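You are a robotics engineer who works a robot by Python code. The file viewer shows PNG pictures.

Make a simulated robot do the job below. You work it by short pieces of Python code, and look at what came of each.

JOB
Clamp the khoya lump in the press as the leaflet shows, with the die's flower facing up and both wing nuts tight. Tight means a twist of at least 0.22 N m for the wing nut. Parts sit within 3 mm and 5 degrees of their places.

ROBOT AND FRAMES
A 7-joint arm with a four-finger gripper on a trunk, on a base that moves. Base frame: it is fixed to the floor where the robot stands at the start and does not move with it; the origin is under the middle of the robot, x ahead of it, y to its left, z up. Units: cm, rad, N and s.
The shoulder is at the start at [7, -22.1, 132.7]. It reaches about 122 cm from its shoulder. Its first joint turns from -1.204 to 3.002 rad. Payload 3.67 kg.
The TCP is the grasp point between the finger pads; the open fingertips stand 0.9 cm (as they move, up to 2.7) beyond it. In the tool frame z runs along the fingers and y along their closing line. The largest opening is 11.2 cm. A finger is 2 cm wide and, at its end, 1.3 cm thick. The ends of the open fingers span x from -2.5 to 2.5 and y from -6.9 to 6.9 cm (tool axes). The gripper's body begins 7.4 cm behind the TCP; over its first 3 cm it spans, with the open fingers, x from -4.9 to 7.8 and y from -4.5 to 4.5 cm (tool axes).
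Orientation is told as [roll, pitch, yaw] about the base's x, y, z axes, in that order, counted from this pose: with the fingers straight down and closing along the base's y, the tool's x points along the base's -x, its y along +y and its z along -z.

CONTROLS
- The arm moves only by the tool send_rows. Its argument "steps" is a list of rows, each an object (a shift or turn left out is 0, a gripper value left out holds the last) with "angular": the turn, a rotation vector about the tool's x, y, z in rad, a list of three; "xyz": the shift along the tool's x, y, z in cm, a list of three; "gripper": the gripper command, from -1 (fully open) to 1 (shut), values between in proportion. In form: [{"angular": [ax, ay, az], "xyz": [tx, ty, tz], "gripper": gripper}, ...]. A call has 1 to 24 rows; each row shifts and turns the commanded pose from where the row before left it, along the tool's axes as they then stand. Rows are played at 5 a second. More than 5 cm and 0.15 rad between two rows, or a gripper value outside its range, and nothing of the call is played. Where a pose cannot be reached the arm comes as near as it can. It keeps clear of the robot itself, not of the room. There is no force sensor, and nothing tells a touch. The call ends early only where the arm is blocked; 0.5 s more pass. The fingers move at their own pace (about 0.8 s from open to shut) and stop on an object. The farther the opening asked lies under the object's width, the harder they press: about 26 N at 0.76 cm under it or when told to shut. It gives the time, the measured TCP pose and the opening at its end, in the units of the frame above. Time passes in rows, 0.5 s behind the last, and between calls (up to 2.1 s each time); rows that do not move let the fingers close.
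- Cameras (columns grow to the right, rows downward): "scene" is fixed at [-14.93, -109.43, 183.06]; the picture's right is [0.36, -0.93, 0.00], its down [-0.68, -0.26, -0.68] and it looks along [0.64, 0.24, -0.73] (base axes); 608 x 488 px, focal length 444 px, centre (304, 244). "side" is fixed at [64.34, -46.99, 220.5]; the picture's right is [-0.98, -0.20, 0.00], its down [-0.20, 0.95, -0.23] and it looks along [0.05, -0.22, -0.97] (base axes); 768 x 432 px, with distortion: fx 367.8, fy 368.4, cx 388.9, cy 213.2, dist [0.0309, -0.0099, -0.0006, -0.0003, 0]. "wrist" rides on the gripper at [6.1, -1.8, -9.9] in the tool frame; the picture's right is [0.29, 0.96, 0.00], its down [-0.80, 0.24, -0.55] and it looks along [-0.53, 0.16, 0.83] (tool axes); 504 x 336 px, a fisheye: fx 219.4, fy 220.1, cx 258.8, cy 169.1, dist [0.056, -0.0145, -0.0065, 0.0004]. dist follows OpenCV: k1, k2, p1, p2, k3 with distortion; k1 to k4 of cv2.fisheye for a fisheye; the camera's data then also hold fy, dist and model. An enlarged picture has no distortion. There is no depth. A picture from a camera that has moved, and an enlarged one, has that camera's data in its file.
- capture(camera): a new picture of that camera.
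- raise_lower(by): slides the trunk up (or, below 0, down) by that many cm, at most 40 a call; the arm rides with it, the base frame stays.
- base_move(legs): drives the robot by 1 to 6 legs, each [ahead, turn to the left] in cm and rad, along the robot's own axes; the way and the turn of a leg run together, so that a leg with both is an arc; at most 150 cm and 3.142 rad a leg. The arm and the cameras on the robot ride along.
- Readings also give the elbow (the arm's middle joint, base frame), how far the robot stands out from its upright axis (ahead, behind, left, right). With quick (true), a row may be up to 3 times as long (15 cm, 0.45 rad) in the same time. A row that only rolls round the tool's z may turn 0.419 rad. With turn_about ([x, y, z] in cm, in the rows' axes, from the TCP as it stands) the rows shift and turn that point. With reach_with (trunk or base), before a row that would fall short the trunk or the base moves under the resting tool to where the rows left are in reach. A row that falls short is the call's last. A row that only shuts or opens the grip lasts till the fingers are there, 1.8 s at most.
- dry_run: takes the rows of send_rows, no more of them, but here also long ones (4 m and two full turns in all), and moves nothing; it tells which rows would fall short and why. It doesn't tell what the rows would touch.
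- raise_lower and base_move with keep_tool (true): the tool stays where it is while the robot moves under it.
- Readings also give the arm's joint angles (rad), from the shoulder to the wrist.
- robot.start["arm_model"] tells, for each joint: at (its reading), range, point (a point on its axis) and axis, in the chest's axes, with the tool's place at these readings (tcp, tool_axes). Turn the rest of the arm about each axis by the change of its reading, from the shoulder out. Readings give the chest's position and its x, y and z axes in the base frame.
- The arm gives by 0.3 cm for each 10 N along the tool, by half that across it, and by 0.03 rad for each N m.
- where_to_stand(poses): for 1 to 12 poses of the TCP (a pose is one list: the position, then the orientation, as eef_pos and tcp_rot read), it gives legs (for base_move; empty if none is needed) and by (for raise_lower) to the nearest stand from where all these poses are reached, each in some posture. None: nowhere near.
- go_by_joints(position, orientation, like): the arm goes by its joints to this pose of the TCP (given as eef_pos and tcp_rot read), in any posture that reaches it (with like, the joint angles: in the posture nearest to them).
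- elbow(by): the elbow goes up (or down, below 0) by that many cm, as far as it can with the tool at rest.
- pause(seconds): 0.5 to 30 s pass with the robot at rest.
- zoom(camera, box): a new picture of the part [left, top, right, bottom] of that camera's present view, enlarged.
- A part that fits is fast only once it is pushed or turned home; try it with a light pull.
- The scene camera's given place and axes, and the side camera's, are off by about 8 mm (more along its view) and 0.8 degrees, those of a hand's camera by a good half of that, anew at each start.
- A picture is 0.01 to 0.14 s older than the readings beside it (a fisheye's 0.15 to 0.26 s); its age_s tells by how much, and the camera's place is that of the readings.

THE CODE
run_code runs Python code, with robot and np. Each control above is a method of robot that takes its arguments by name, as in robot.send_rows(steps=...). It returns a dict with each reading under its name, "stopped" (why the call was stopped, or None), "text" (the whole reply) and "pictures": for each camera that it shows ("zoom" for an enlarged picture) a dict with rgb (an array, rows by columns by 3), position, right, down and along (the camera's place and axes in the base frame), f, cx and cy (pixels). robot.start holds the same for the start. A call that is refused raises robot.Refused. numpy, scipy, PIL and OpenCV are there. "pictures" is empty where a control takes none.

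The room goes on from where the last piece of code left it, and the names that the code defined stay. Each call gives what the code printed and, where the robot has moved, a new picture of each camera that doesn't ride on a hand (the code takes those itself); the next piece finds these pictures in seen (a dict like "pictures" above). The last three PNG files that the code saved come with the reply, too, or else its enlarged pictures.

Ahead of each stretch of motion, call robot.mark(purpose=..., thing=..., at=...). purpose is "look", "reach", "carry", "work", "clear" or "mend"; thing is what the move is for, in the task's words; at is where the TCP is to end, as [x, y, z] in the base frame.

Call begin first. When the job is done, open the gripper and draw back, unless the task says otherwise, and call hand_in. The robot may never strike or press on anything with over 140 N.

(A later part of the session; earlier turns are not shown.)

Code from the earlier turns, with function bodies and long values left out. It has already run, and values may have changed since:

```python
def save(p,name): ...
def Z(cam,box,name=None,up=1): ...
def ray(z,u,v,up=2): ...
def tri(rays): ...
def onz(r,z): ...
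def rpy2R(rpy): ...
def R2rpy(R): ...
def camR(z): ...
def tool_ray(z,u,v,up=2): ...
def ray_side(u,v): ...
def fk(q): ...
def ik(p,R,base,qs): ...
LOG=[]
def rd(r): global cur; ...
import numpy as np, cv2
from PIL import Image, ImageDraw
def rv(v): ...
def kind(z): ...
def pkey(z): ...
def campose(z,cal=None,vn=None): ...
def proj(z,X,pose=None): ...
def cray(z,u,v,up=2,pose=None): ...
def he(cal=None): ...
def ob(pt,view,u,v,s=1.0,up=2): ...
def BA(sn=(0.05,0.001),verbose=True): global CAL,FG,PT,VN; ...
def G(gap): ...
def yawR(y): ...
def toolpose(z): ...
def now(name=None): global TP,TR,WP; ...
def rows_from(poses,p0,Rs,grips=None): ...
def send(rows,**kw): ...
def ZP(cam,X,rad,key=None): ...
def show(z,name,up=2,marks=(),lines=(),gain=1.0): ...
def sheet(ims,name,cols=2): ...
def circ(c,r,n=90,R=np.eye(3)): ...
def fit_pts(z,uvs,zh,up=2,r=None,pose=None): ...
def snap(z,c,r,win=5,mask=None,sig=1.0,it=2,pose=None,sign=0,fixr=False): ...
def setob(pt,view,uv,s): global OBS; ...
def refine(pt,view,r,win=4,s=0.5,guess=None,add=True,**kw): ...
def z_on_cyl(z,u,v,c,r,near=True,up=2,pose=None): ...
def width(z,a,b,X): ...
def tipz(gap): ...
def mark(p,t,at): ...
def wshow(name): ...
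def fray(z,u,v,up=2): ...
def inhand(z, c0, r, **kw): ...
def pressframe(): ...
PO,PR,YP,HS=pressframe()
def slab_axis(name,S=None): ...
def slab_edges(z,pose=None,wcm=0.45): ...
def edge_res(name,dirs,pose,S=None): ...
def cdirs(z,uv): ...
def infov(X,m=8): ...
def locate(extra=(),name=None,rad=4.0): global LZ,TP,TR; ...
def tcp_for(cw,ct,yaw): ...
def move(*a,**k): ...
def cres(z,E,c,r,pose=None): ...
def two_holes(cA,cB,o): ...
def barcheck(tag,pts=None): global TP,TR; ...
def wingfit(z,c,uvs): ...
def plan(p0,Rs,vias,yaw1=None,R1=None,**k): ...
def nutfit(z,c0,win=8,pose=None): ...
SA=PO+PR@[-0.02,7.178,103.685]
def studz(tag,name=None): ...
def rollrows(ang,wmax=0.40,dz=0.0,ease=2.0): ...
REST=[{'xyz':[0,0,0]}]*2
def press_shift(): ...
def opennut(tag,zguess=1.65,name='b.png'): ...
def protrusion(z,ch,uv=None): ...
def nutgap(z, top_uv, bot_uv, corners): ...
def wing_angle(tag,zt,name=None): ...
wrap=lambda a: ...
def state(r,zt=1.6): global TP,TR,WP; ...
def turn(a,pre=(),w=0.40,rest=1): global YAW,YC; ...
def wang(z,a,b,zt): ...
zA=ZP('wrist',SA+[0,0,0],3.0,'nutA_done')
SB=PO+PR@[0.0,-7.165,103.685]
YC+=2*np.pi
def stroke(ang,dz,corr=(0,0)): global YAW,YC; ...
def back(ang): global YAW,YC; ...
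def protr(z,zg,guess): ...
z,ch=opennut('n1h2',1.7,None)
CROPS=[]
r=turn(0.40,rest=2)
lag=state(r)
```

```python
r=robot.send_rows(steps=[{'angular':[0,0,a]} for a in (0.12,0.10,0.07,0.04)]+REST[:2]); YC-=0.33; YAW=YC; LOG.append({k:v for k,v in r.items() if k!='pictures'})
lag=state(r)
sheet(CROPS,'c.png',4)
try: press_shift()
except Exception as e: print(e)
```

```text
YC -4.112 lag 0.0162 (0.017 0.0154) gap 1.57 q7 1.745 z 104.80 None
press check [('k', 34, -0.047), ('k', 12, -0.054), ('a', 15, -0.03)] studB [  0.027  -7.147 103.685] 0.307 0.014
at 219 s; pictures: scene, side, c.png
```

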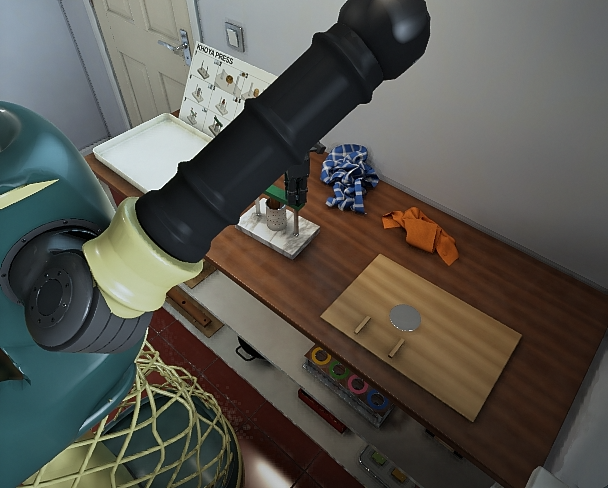

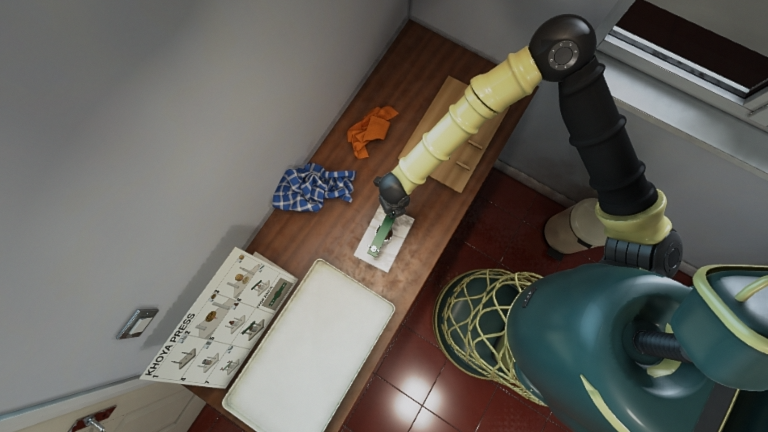

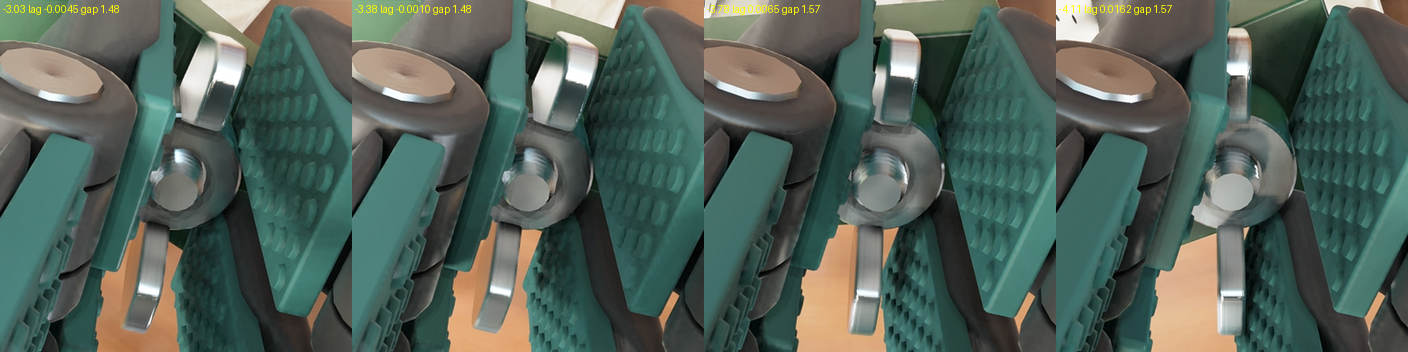

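```python
now(); locate(); y_load=R2rpy(TR)[2]
mark('clear','wing nut',TP)
r=rd(robot.send_rows(steps=[{'gripper':G(5.6)}]))
now(); locate(); y_free=R2rpy(TR)[2]
print('loaded',wrap(y_load-YC),'free',wrap(y_free-YC),'diff',wrap(y_load-y_free),'-> Nm',wrap(y_load-y_free)/0.03)
z,ch=opennut('n1fin',1.7,None); protr(z,1.7,0.54).save('b.png')
wshow('w.png')
```

```text
tool(cam) [ 68.813 -76.272 104.801] [ 0.001 -0.     2.186]
locate {'b': (61, 0.002), 'a': (47, -0.001), 'k': (91, 0.001)} corr [-0.041 -0.021  0.079] [ 0.442  0.447 -0.245]
  TP [ 68.769 -76.287 104.884] rpy [ 0.001 -0.001  2.186] in press [ -0.024  -7.105 104.884]
t 220.3 pos [68.8, -76.45, 104.82] rot [-0.002, -0.001, 2.171] gap 5.64 stopped None
  q [2.197, 0.276, 0.67, 1.967, 2.033, 0.777, 1.759] elbow [41.95, -98.59, 160.01] base [10.13, -47.41, -0.419] chest [10.32, -47.4, 132.74]
tool(cam) [ 68.882 -76.204 104.841] [-0.001 -0.002  2.171]
locate {'f': (6, -0.001), 'b': (74, 0.001), 'a': (43, -0.001), 'k': (99, 0.0)} corr [-0.059 -0.118  0.159] [-0.847  1.088 -1.285]
  TP [ 68.817 -76.324 105.003] rpy [ 0.001 -0.002  2.17 ] in press [  0.033  -7.128 105.003]
loaded 0.015141758833168595 free -0.0007564117388092484 diff 0.015898170571978287 -> Nm 0.529939019065943
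hub [ 0.038 -0.038  1.7  ] 0.9254764217492112 0.01791241675261559 -> [-0.016 -0.018  1.809]
hub [-0.016 -0.018  1.809] stud [-0.016 -0.016  1.258] protrusion 0.5513438611274708 fit 0.01791241675261559 0.00470239123863331
at 220 s; pictures: scene, side, b.png, w.png
```

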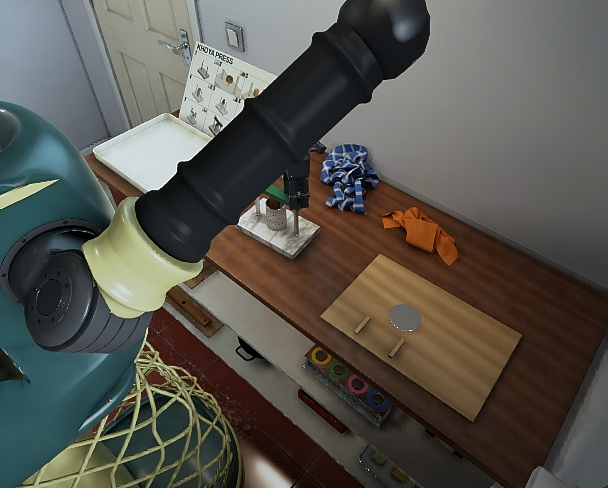

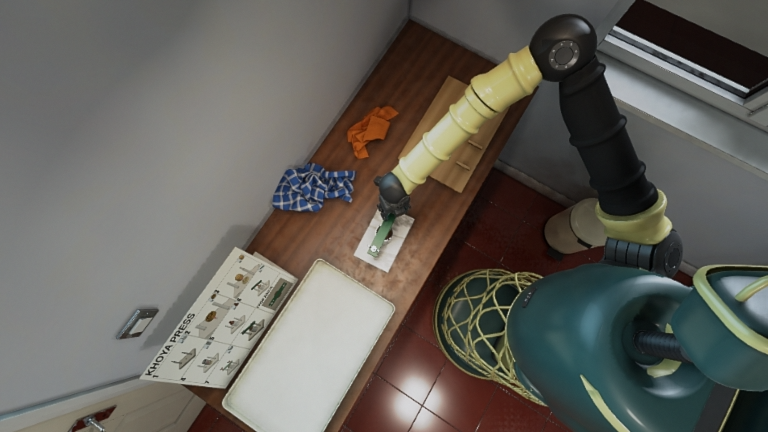

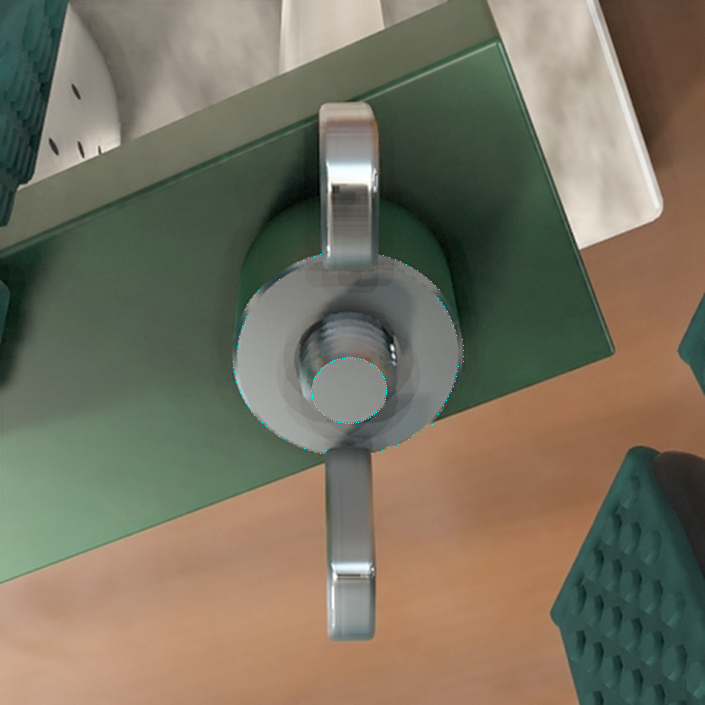

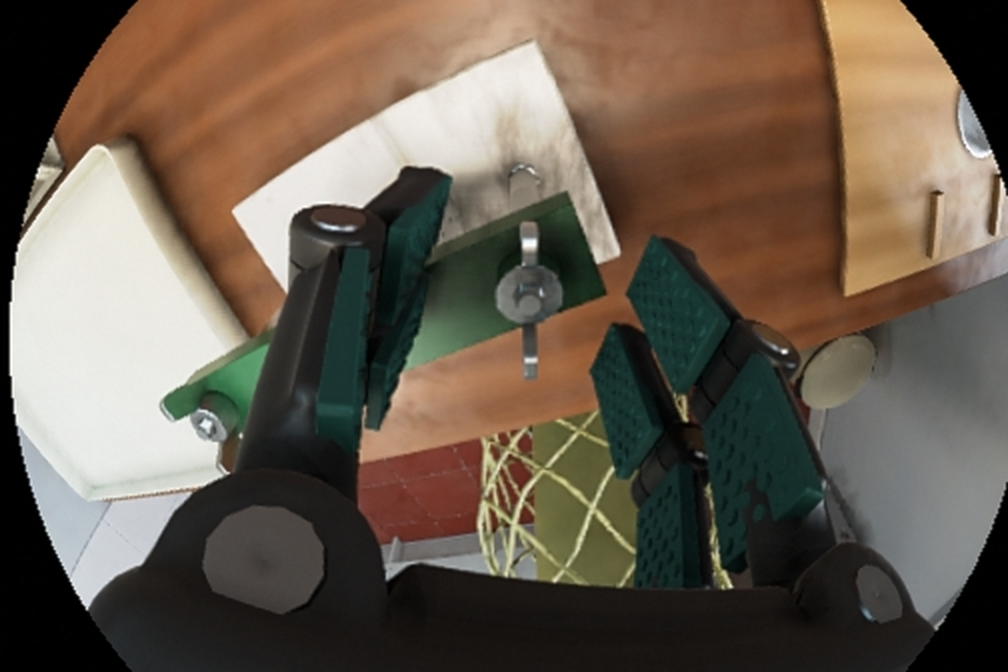

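```python
END=TP+PR@[-7,3,0]+[0,0,19]
mark('clear','wing nut',END)
vias=[TP+[0,0,8],END]
r=move(vias,yaw=YC+0.3,grip=lambda u: G(5.6) if u<0.35 else -1.0,v=3.6,rot_span=(0.35,1.0))
now('w.png'); locate()
ims=[]
for cam,X,rad in (('wrist',PO+[0,0,99],12),('scene',PO+[0,0,96],14),('side',PO+[0,0,98],15)):
    try: ims.append(show(ZP(cam,X,rad),None,1.3,gain=1.2))
    except Exception as e: print(cam,e)
sheet(ims,'b.png',2)
```

```text
t 222.7 pos [62.8, -71.57, 123.94] rot [0.004, 0.004, 2.465] gap 11.19 stopped None
  q [2.431, 0.4, 0.89, 2.087, 2.21, 1.051, 1.489] elbow [31.43, -100.35, 168.39] base [10.13, -47.41, -0.419] chest [10.35, -47.38, 132.72]
tool(cam) [ 62.898 -71.52  124.029] [0.004 0.002 2.462]
  err [0.016 0.032 0.026] [-0.004  0.002 -0.009] rows 11
tool(cam) [ 62.898 -71.52  124.029] [0.004 0.002 2.462]
locate {'f': (123, 0.001), 'b': (53, 0.002), 'a': (61, 0.001), 'k': (106, 0.001)} corr [-0.008 -0.035 -0.062] [-1.996  0.427  0.21 ]
  TP [ 62.885 -71.576 123.965] rpy [0.006 0.002 2.462] in press [ -6.958  -4.15  123.965]
at 223 s; pictures: scene, side, w.png, b.png
```

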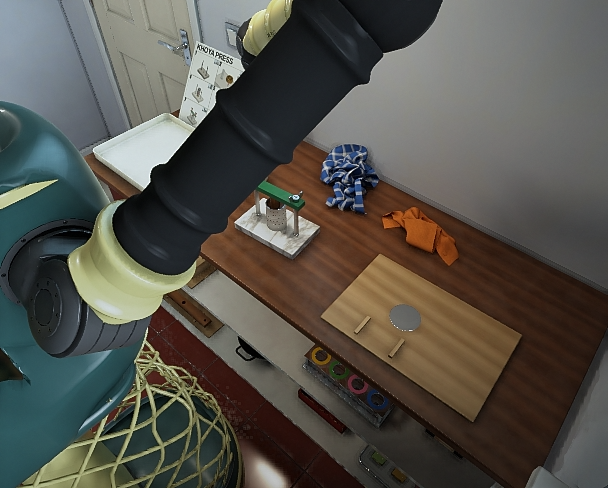

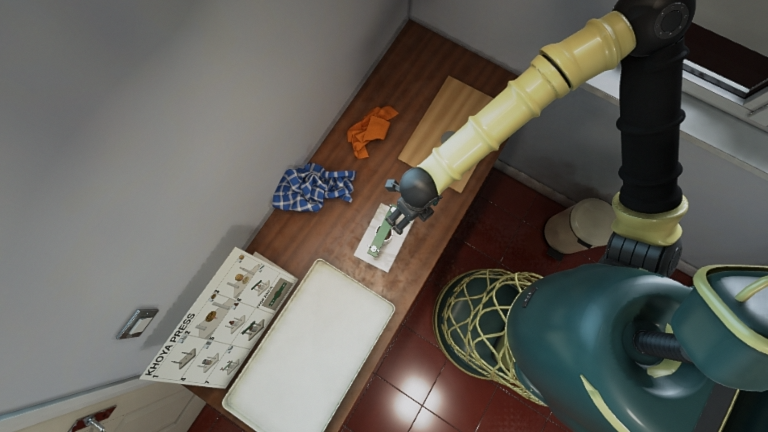

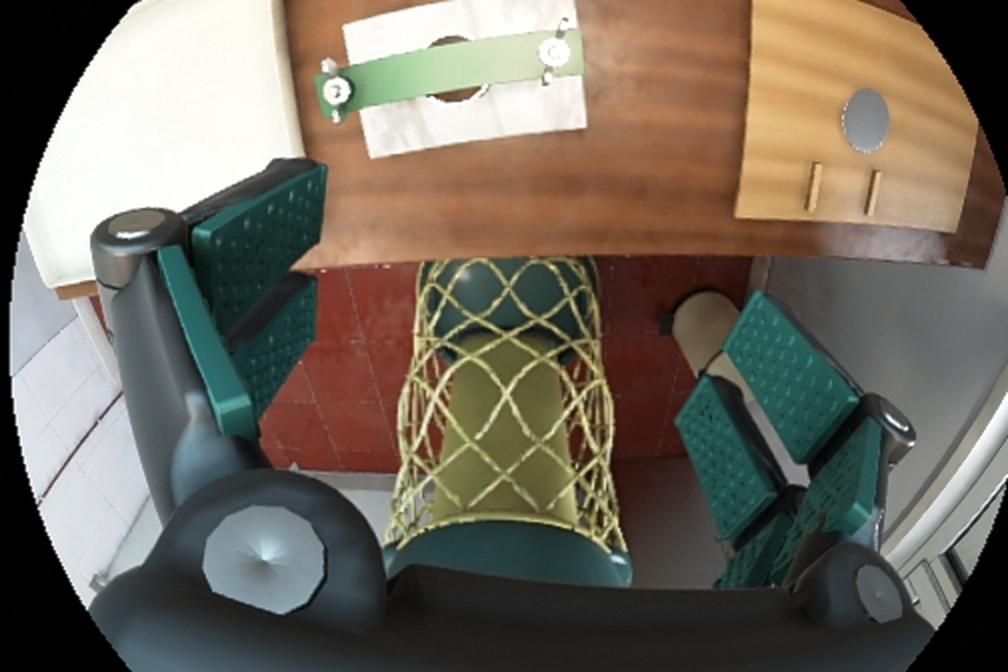

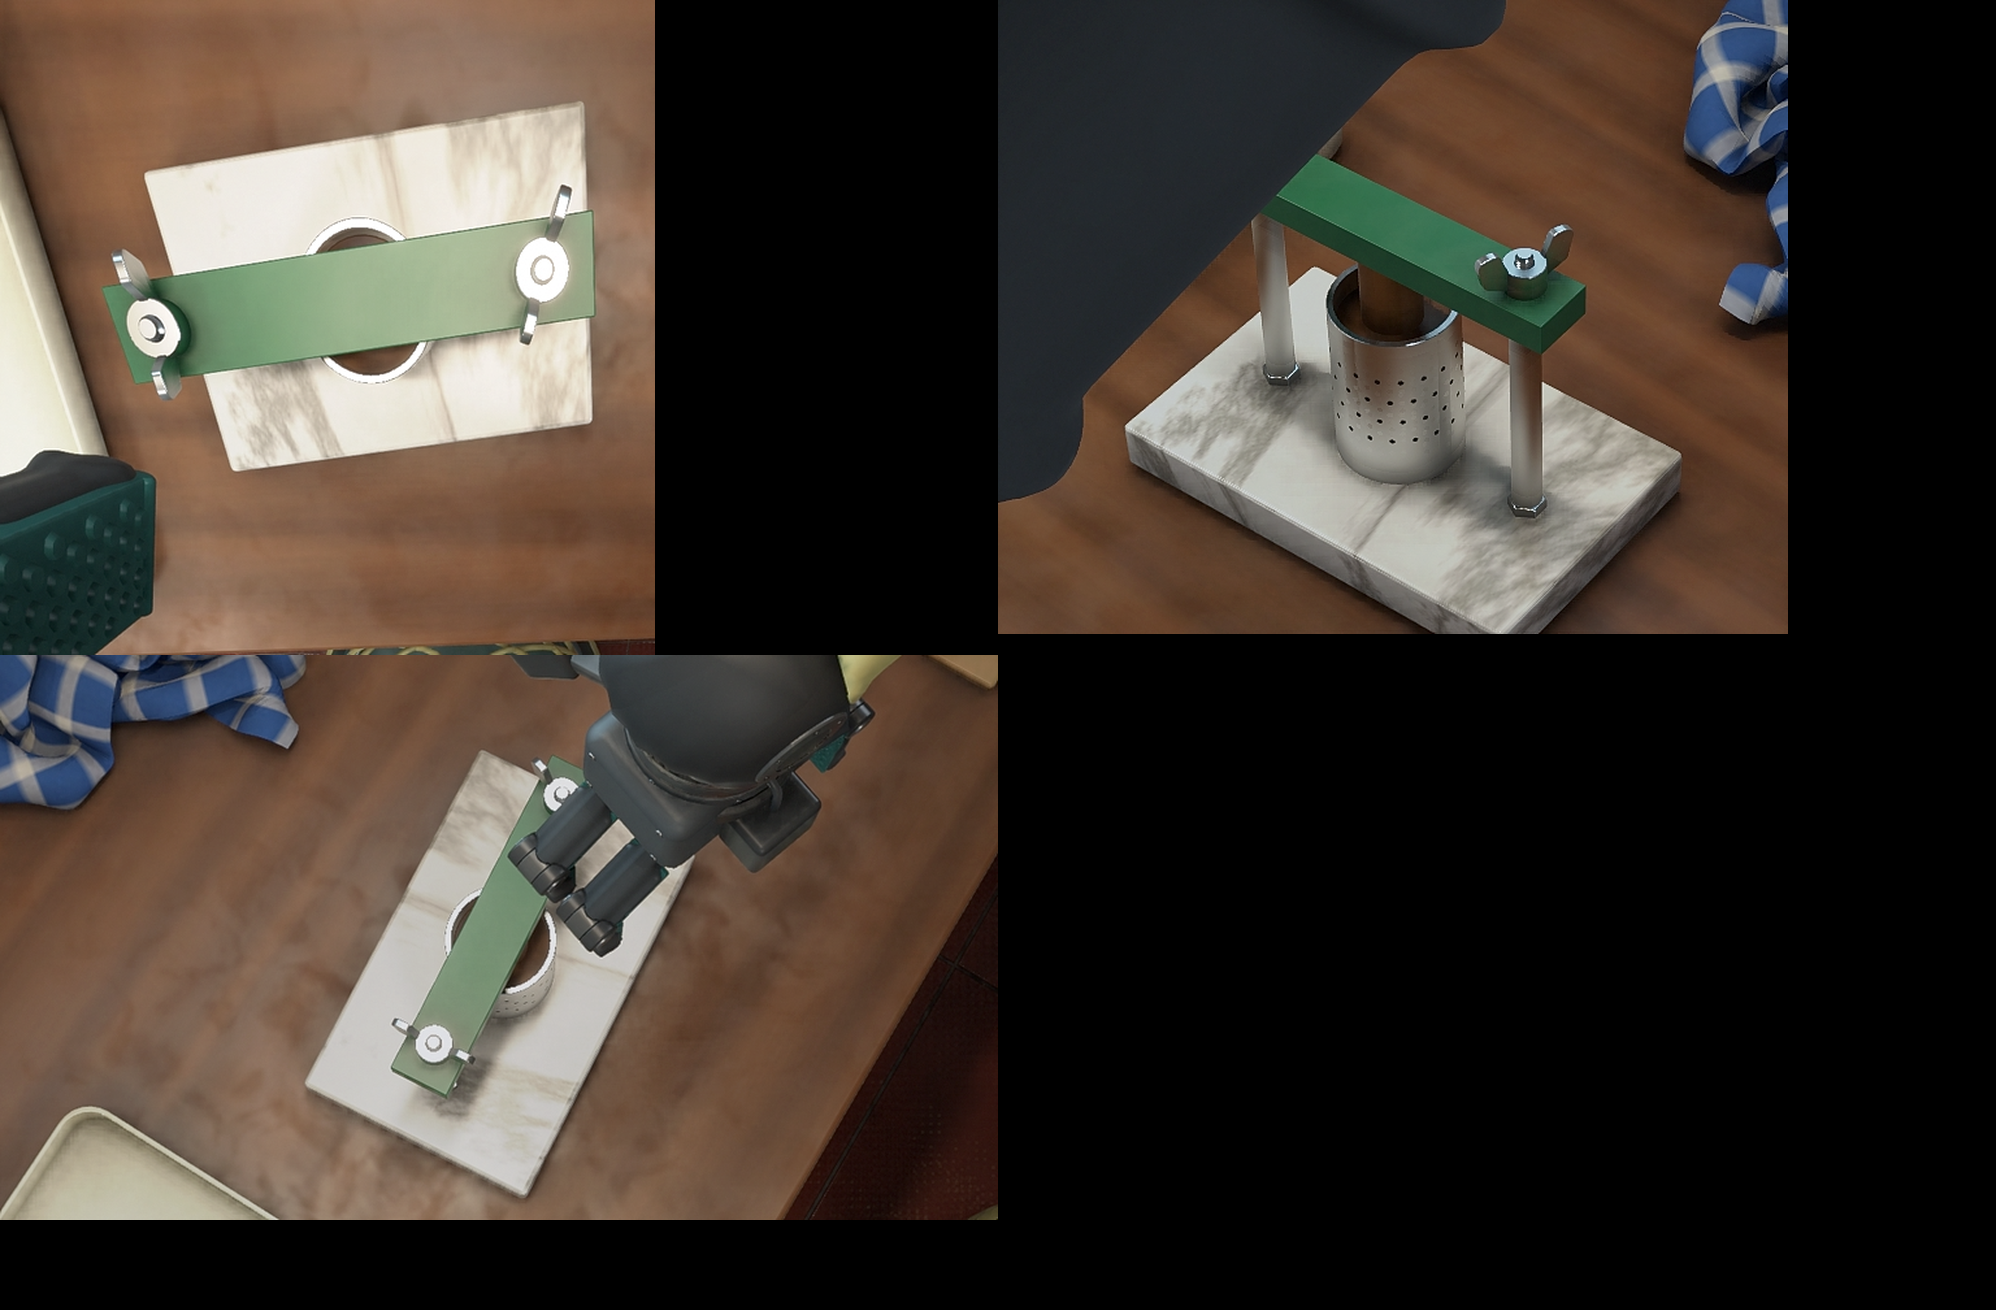

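```python
zA2=ZP('wrist',SA,3.2); zB2=ZP('wrist',SB,3.2)
def wl(S,ang):
    d=np.array([np.cos(ang),np.sin(ang),0]); return np.array([S+[0,0,0.55]+d*t for t in np.r_[np.linspace(-2.2,-1.4,8),np.linspace(1.4,2.2,8)]])
aA=wang(zA,(485,182),(490,730),0.62)[0]; aB=wang(z,(500,175),(501,825),0.7)[0]
print('tool angles',aA,aB)
# tool x is the base's -x at yaw 0, tool z is down: a tool angle a is the base angle yaw - a (mod pi)
wA=2.562-aA; wB=2.170-aB; print(wA,wB)
sheet([show(zA2,None,1.3,lines=[proj(zA2,wl(SA,wA))],gain=0.9),show(zB2,None,1.3,lines=[proj(zB2,wl(SB,wB))],gain=0.9)],'a.png',2)
s0=Image.fromarray(robot.start['pictures']['side']['rgb']); s1=Image.fromarray(robot.capture(camera='side')['pictures']['side']['rgb'])
c0=Image.fromarray(robot.start['pictures']['scene']['rgb']); c1=Image.fromarray(robot.capture(camera='scene')['pictures']['scene']['rgb'])
sheet([s0,s1,c0,c1],'b.png',2)
zl=Z('side',[130,235,310,400]); show(zl,'c.png',2)
press_shift()
```

```text
tool angles -0.3098847127182602 -0.30415841318148695
2.87188471271826 2.474158413181487
press check [('k', 34, -0.047), ('k', 11, -0.053), ('a', 14, -0.03)] studB [  0.047  -7.161 103.685] 0.313 0.015
at 223 s; pictures: a.png, b.png, c.png
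```

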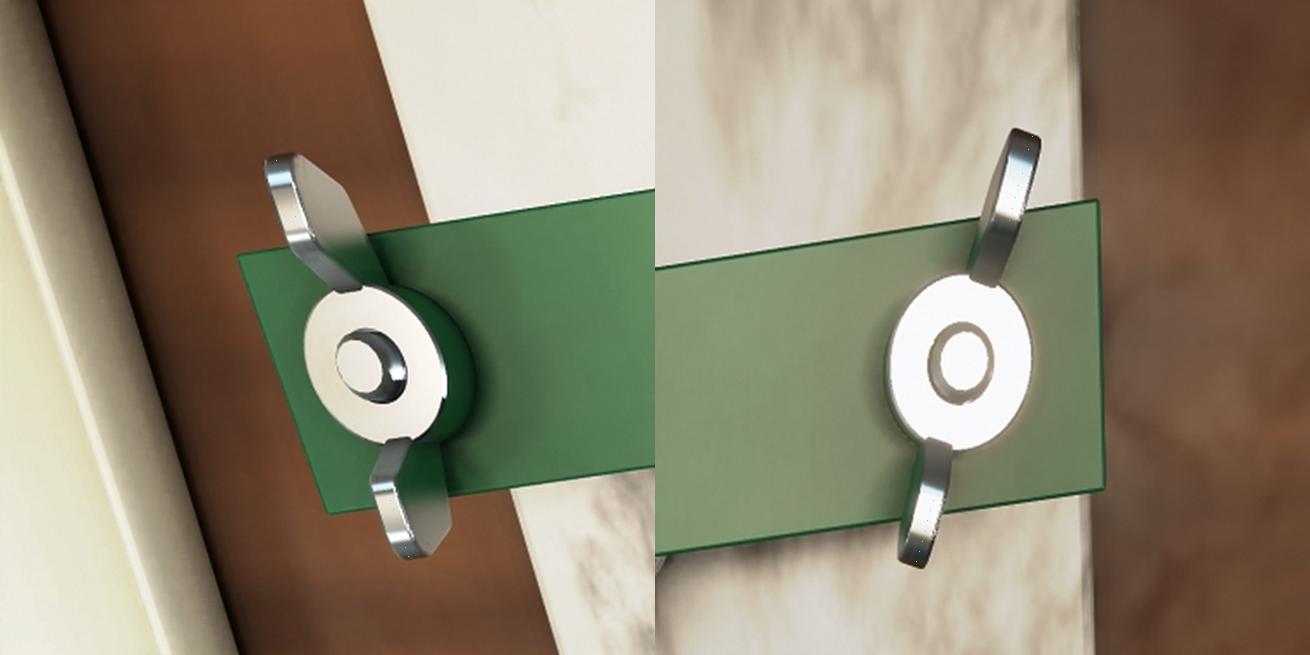

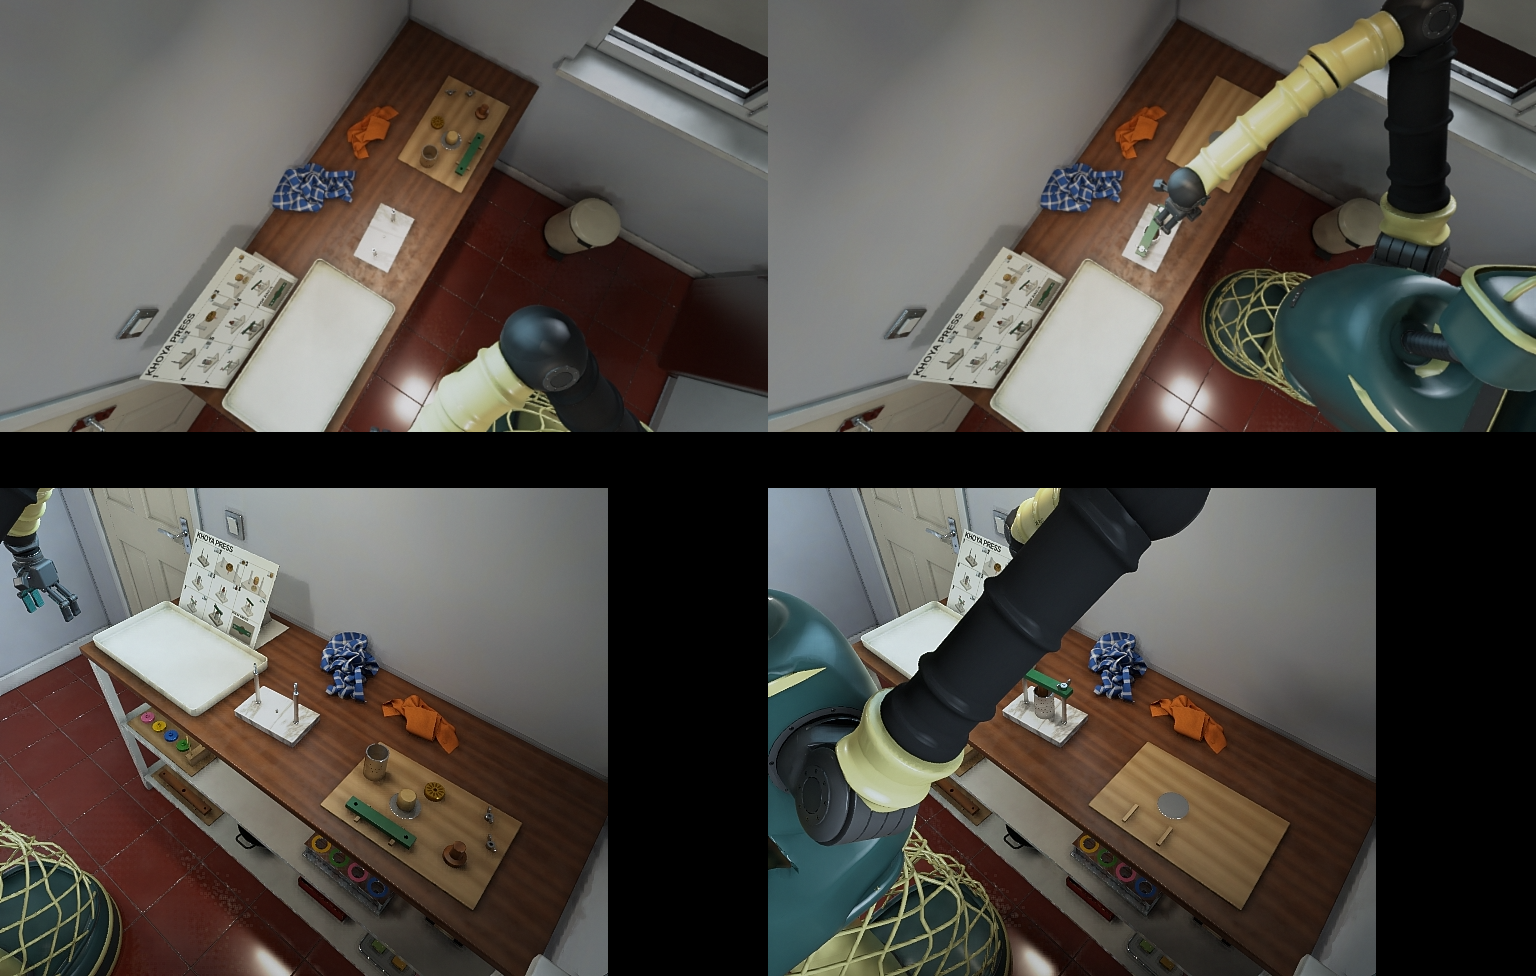

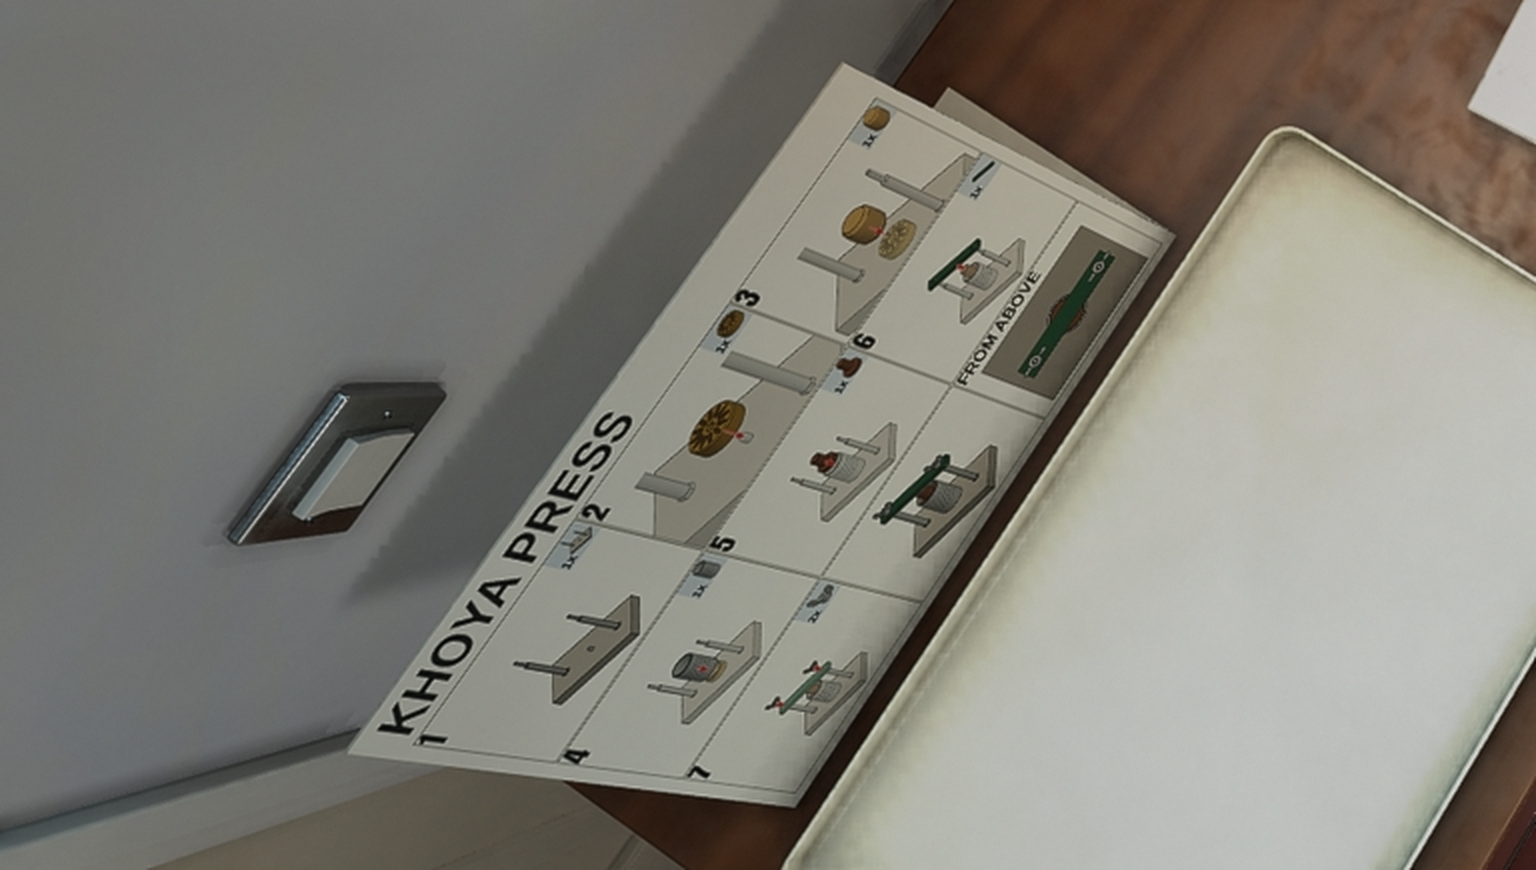

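Request:
hand_in()

```text
Handed in.
```

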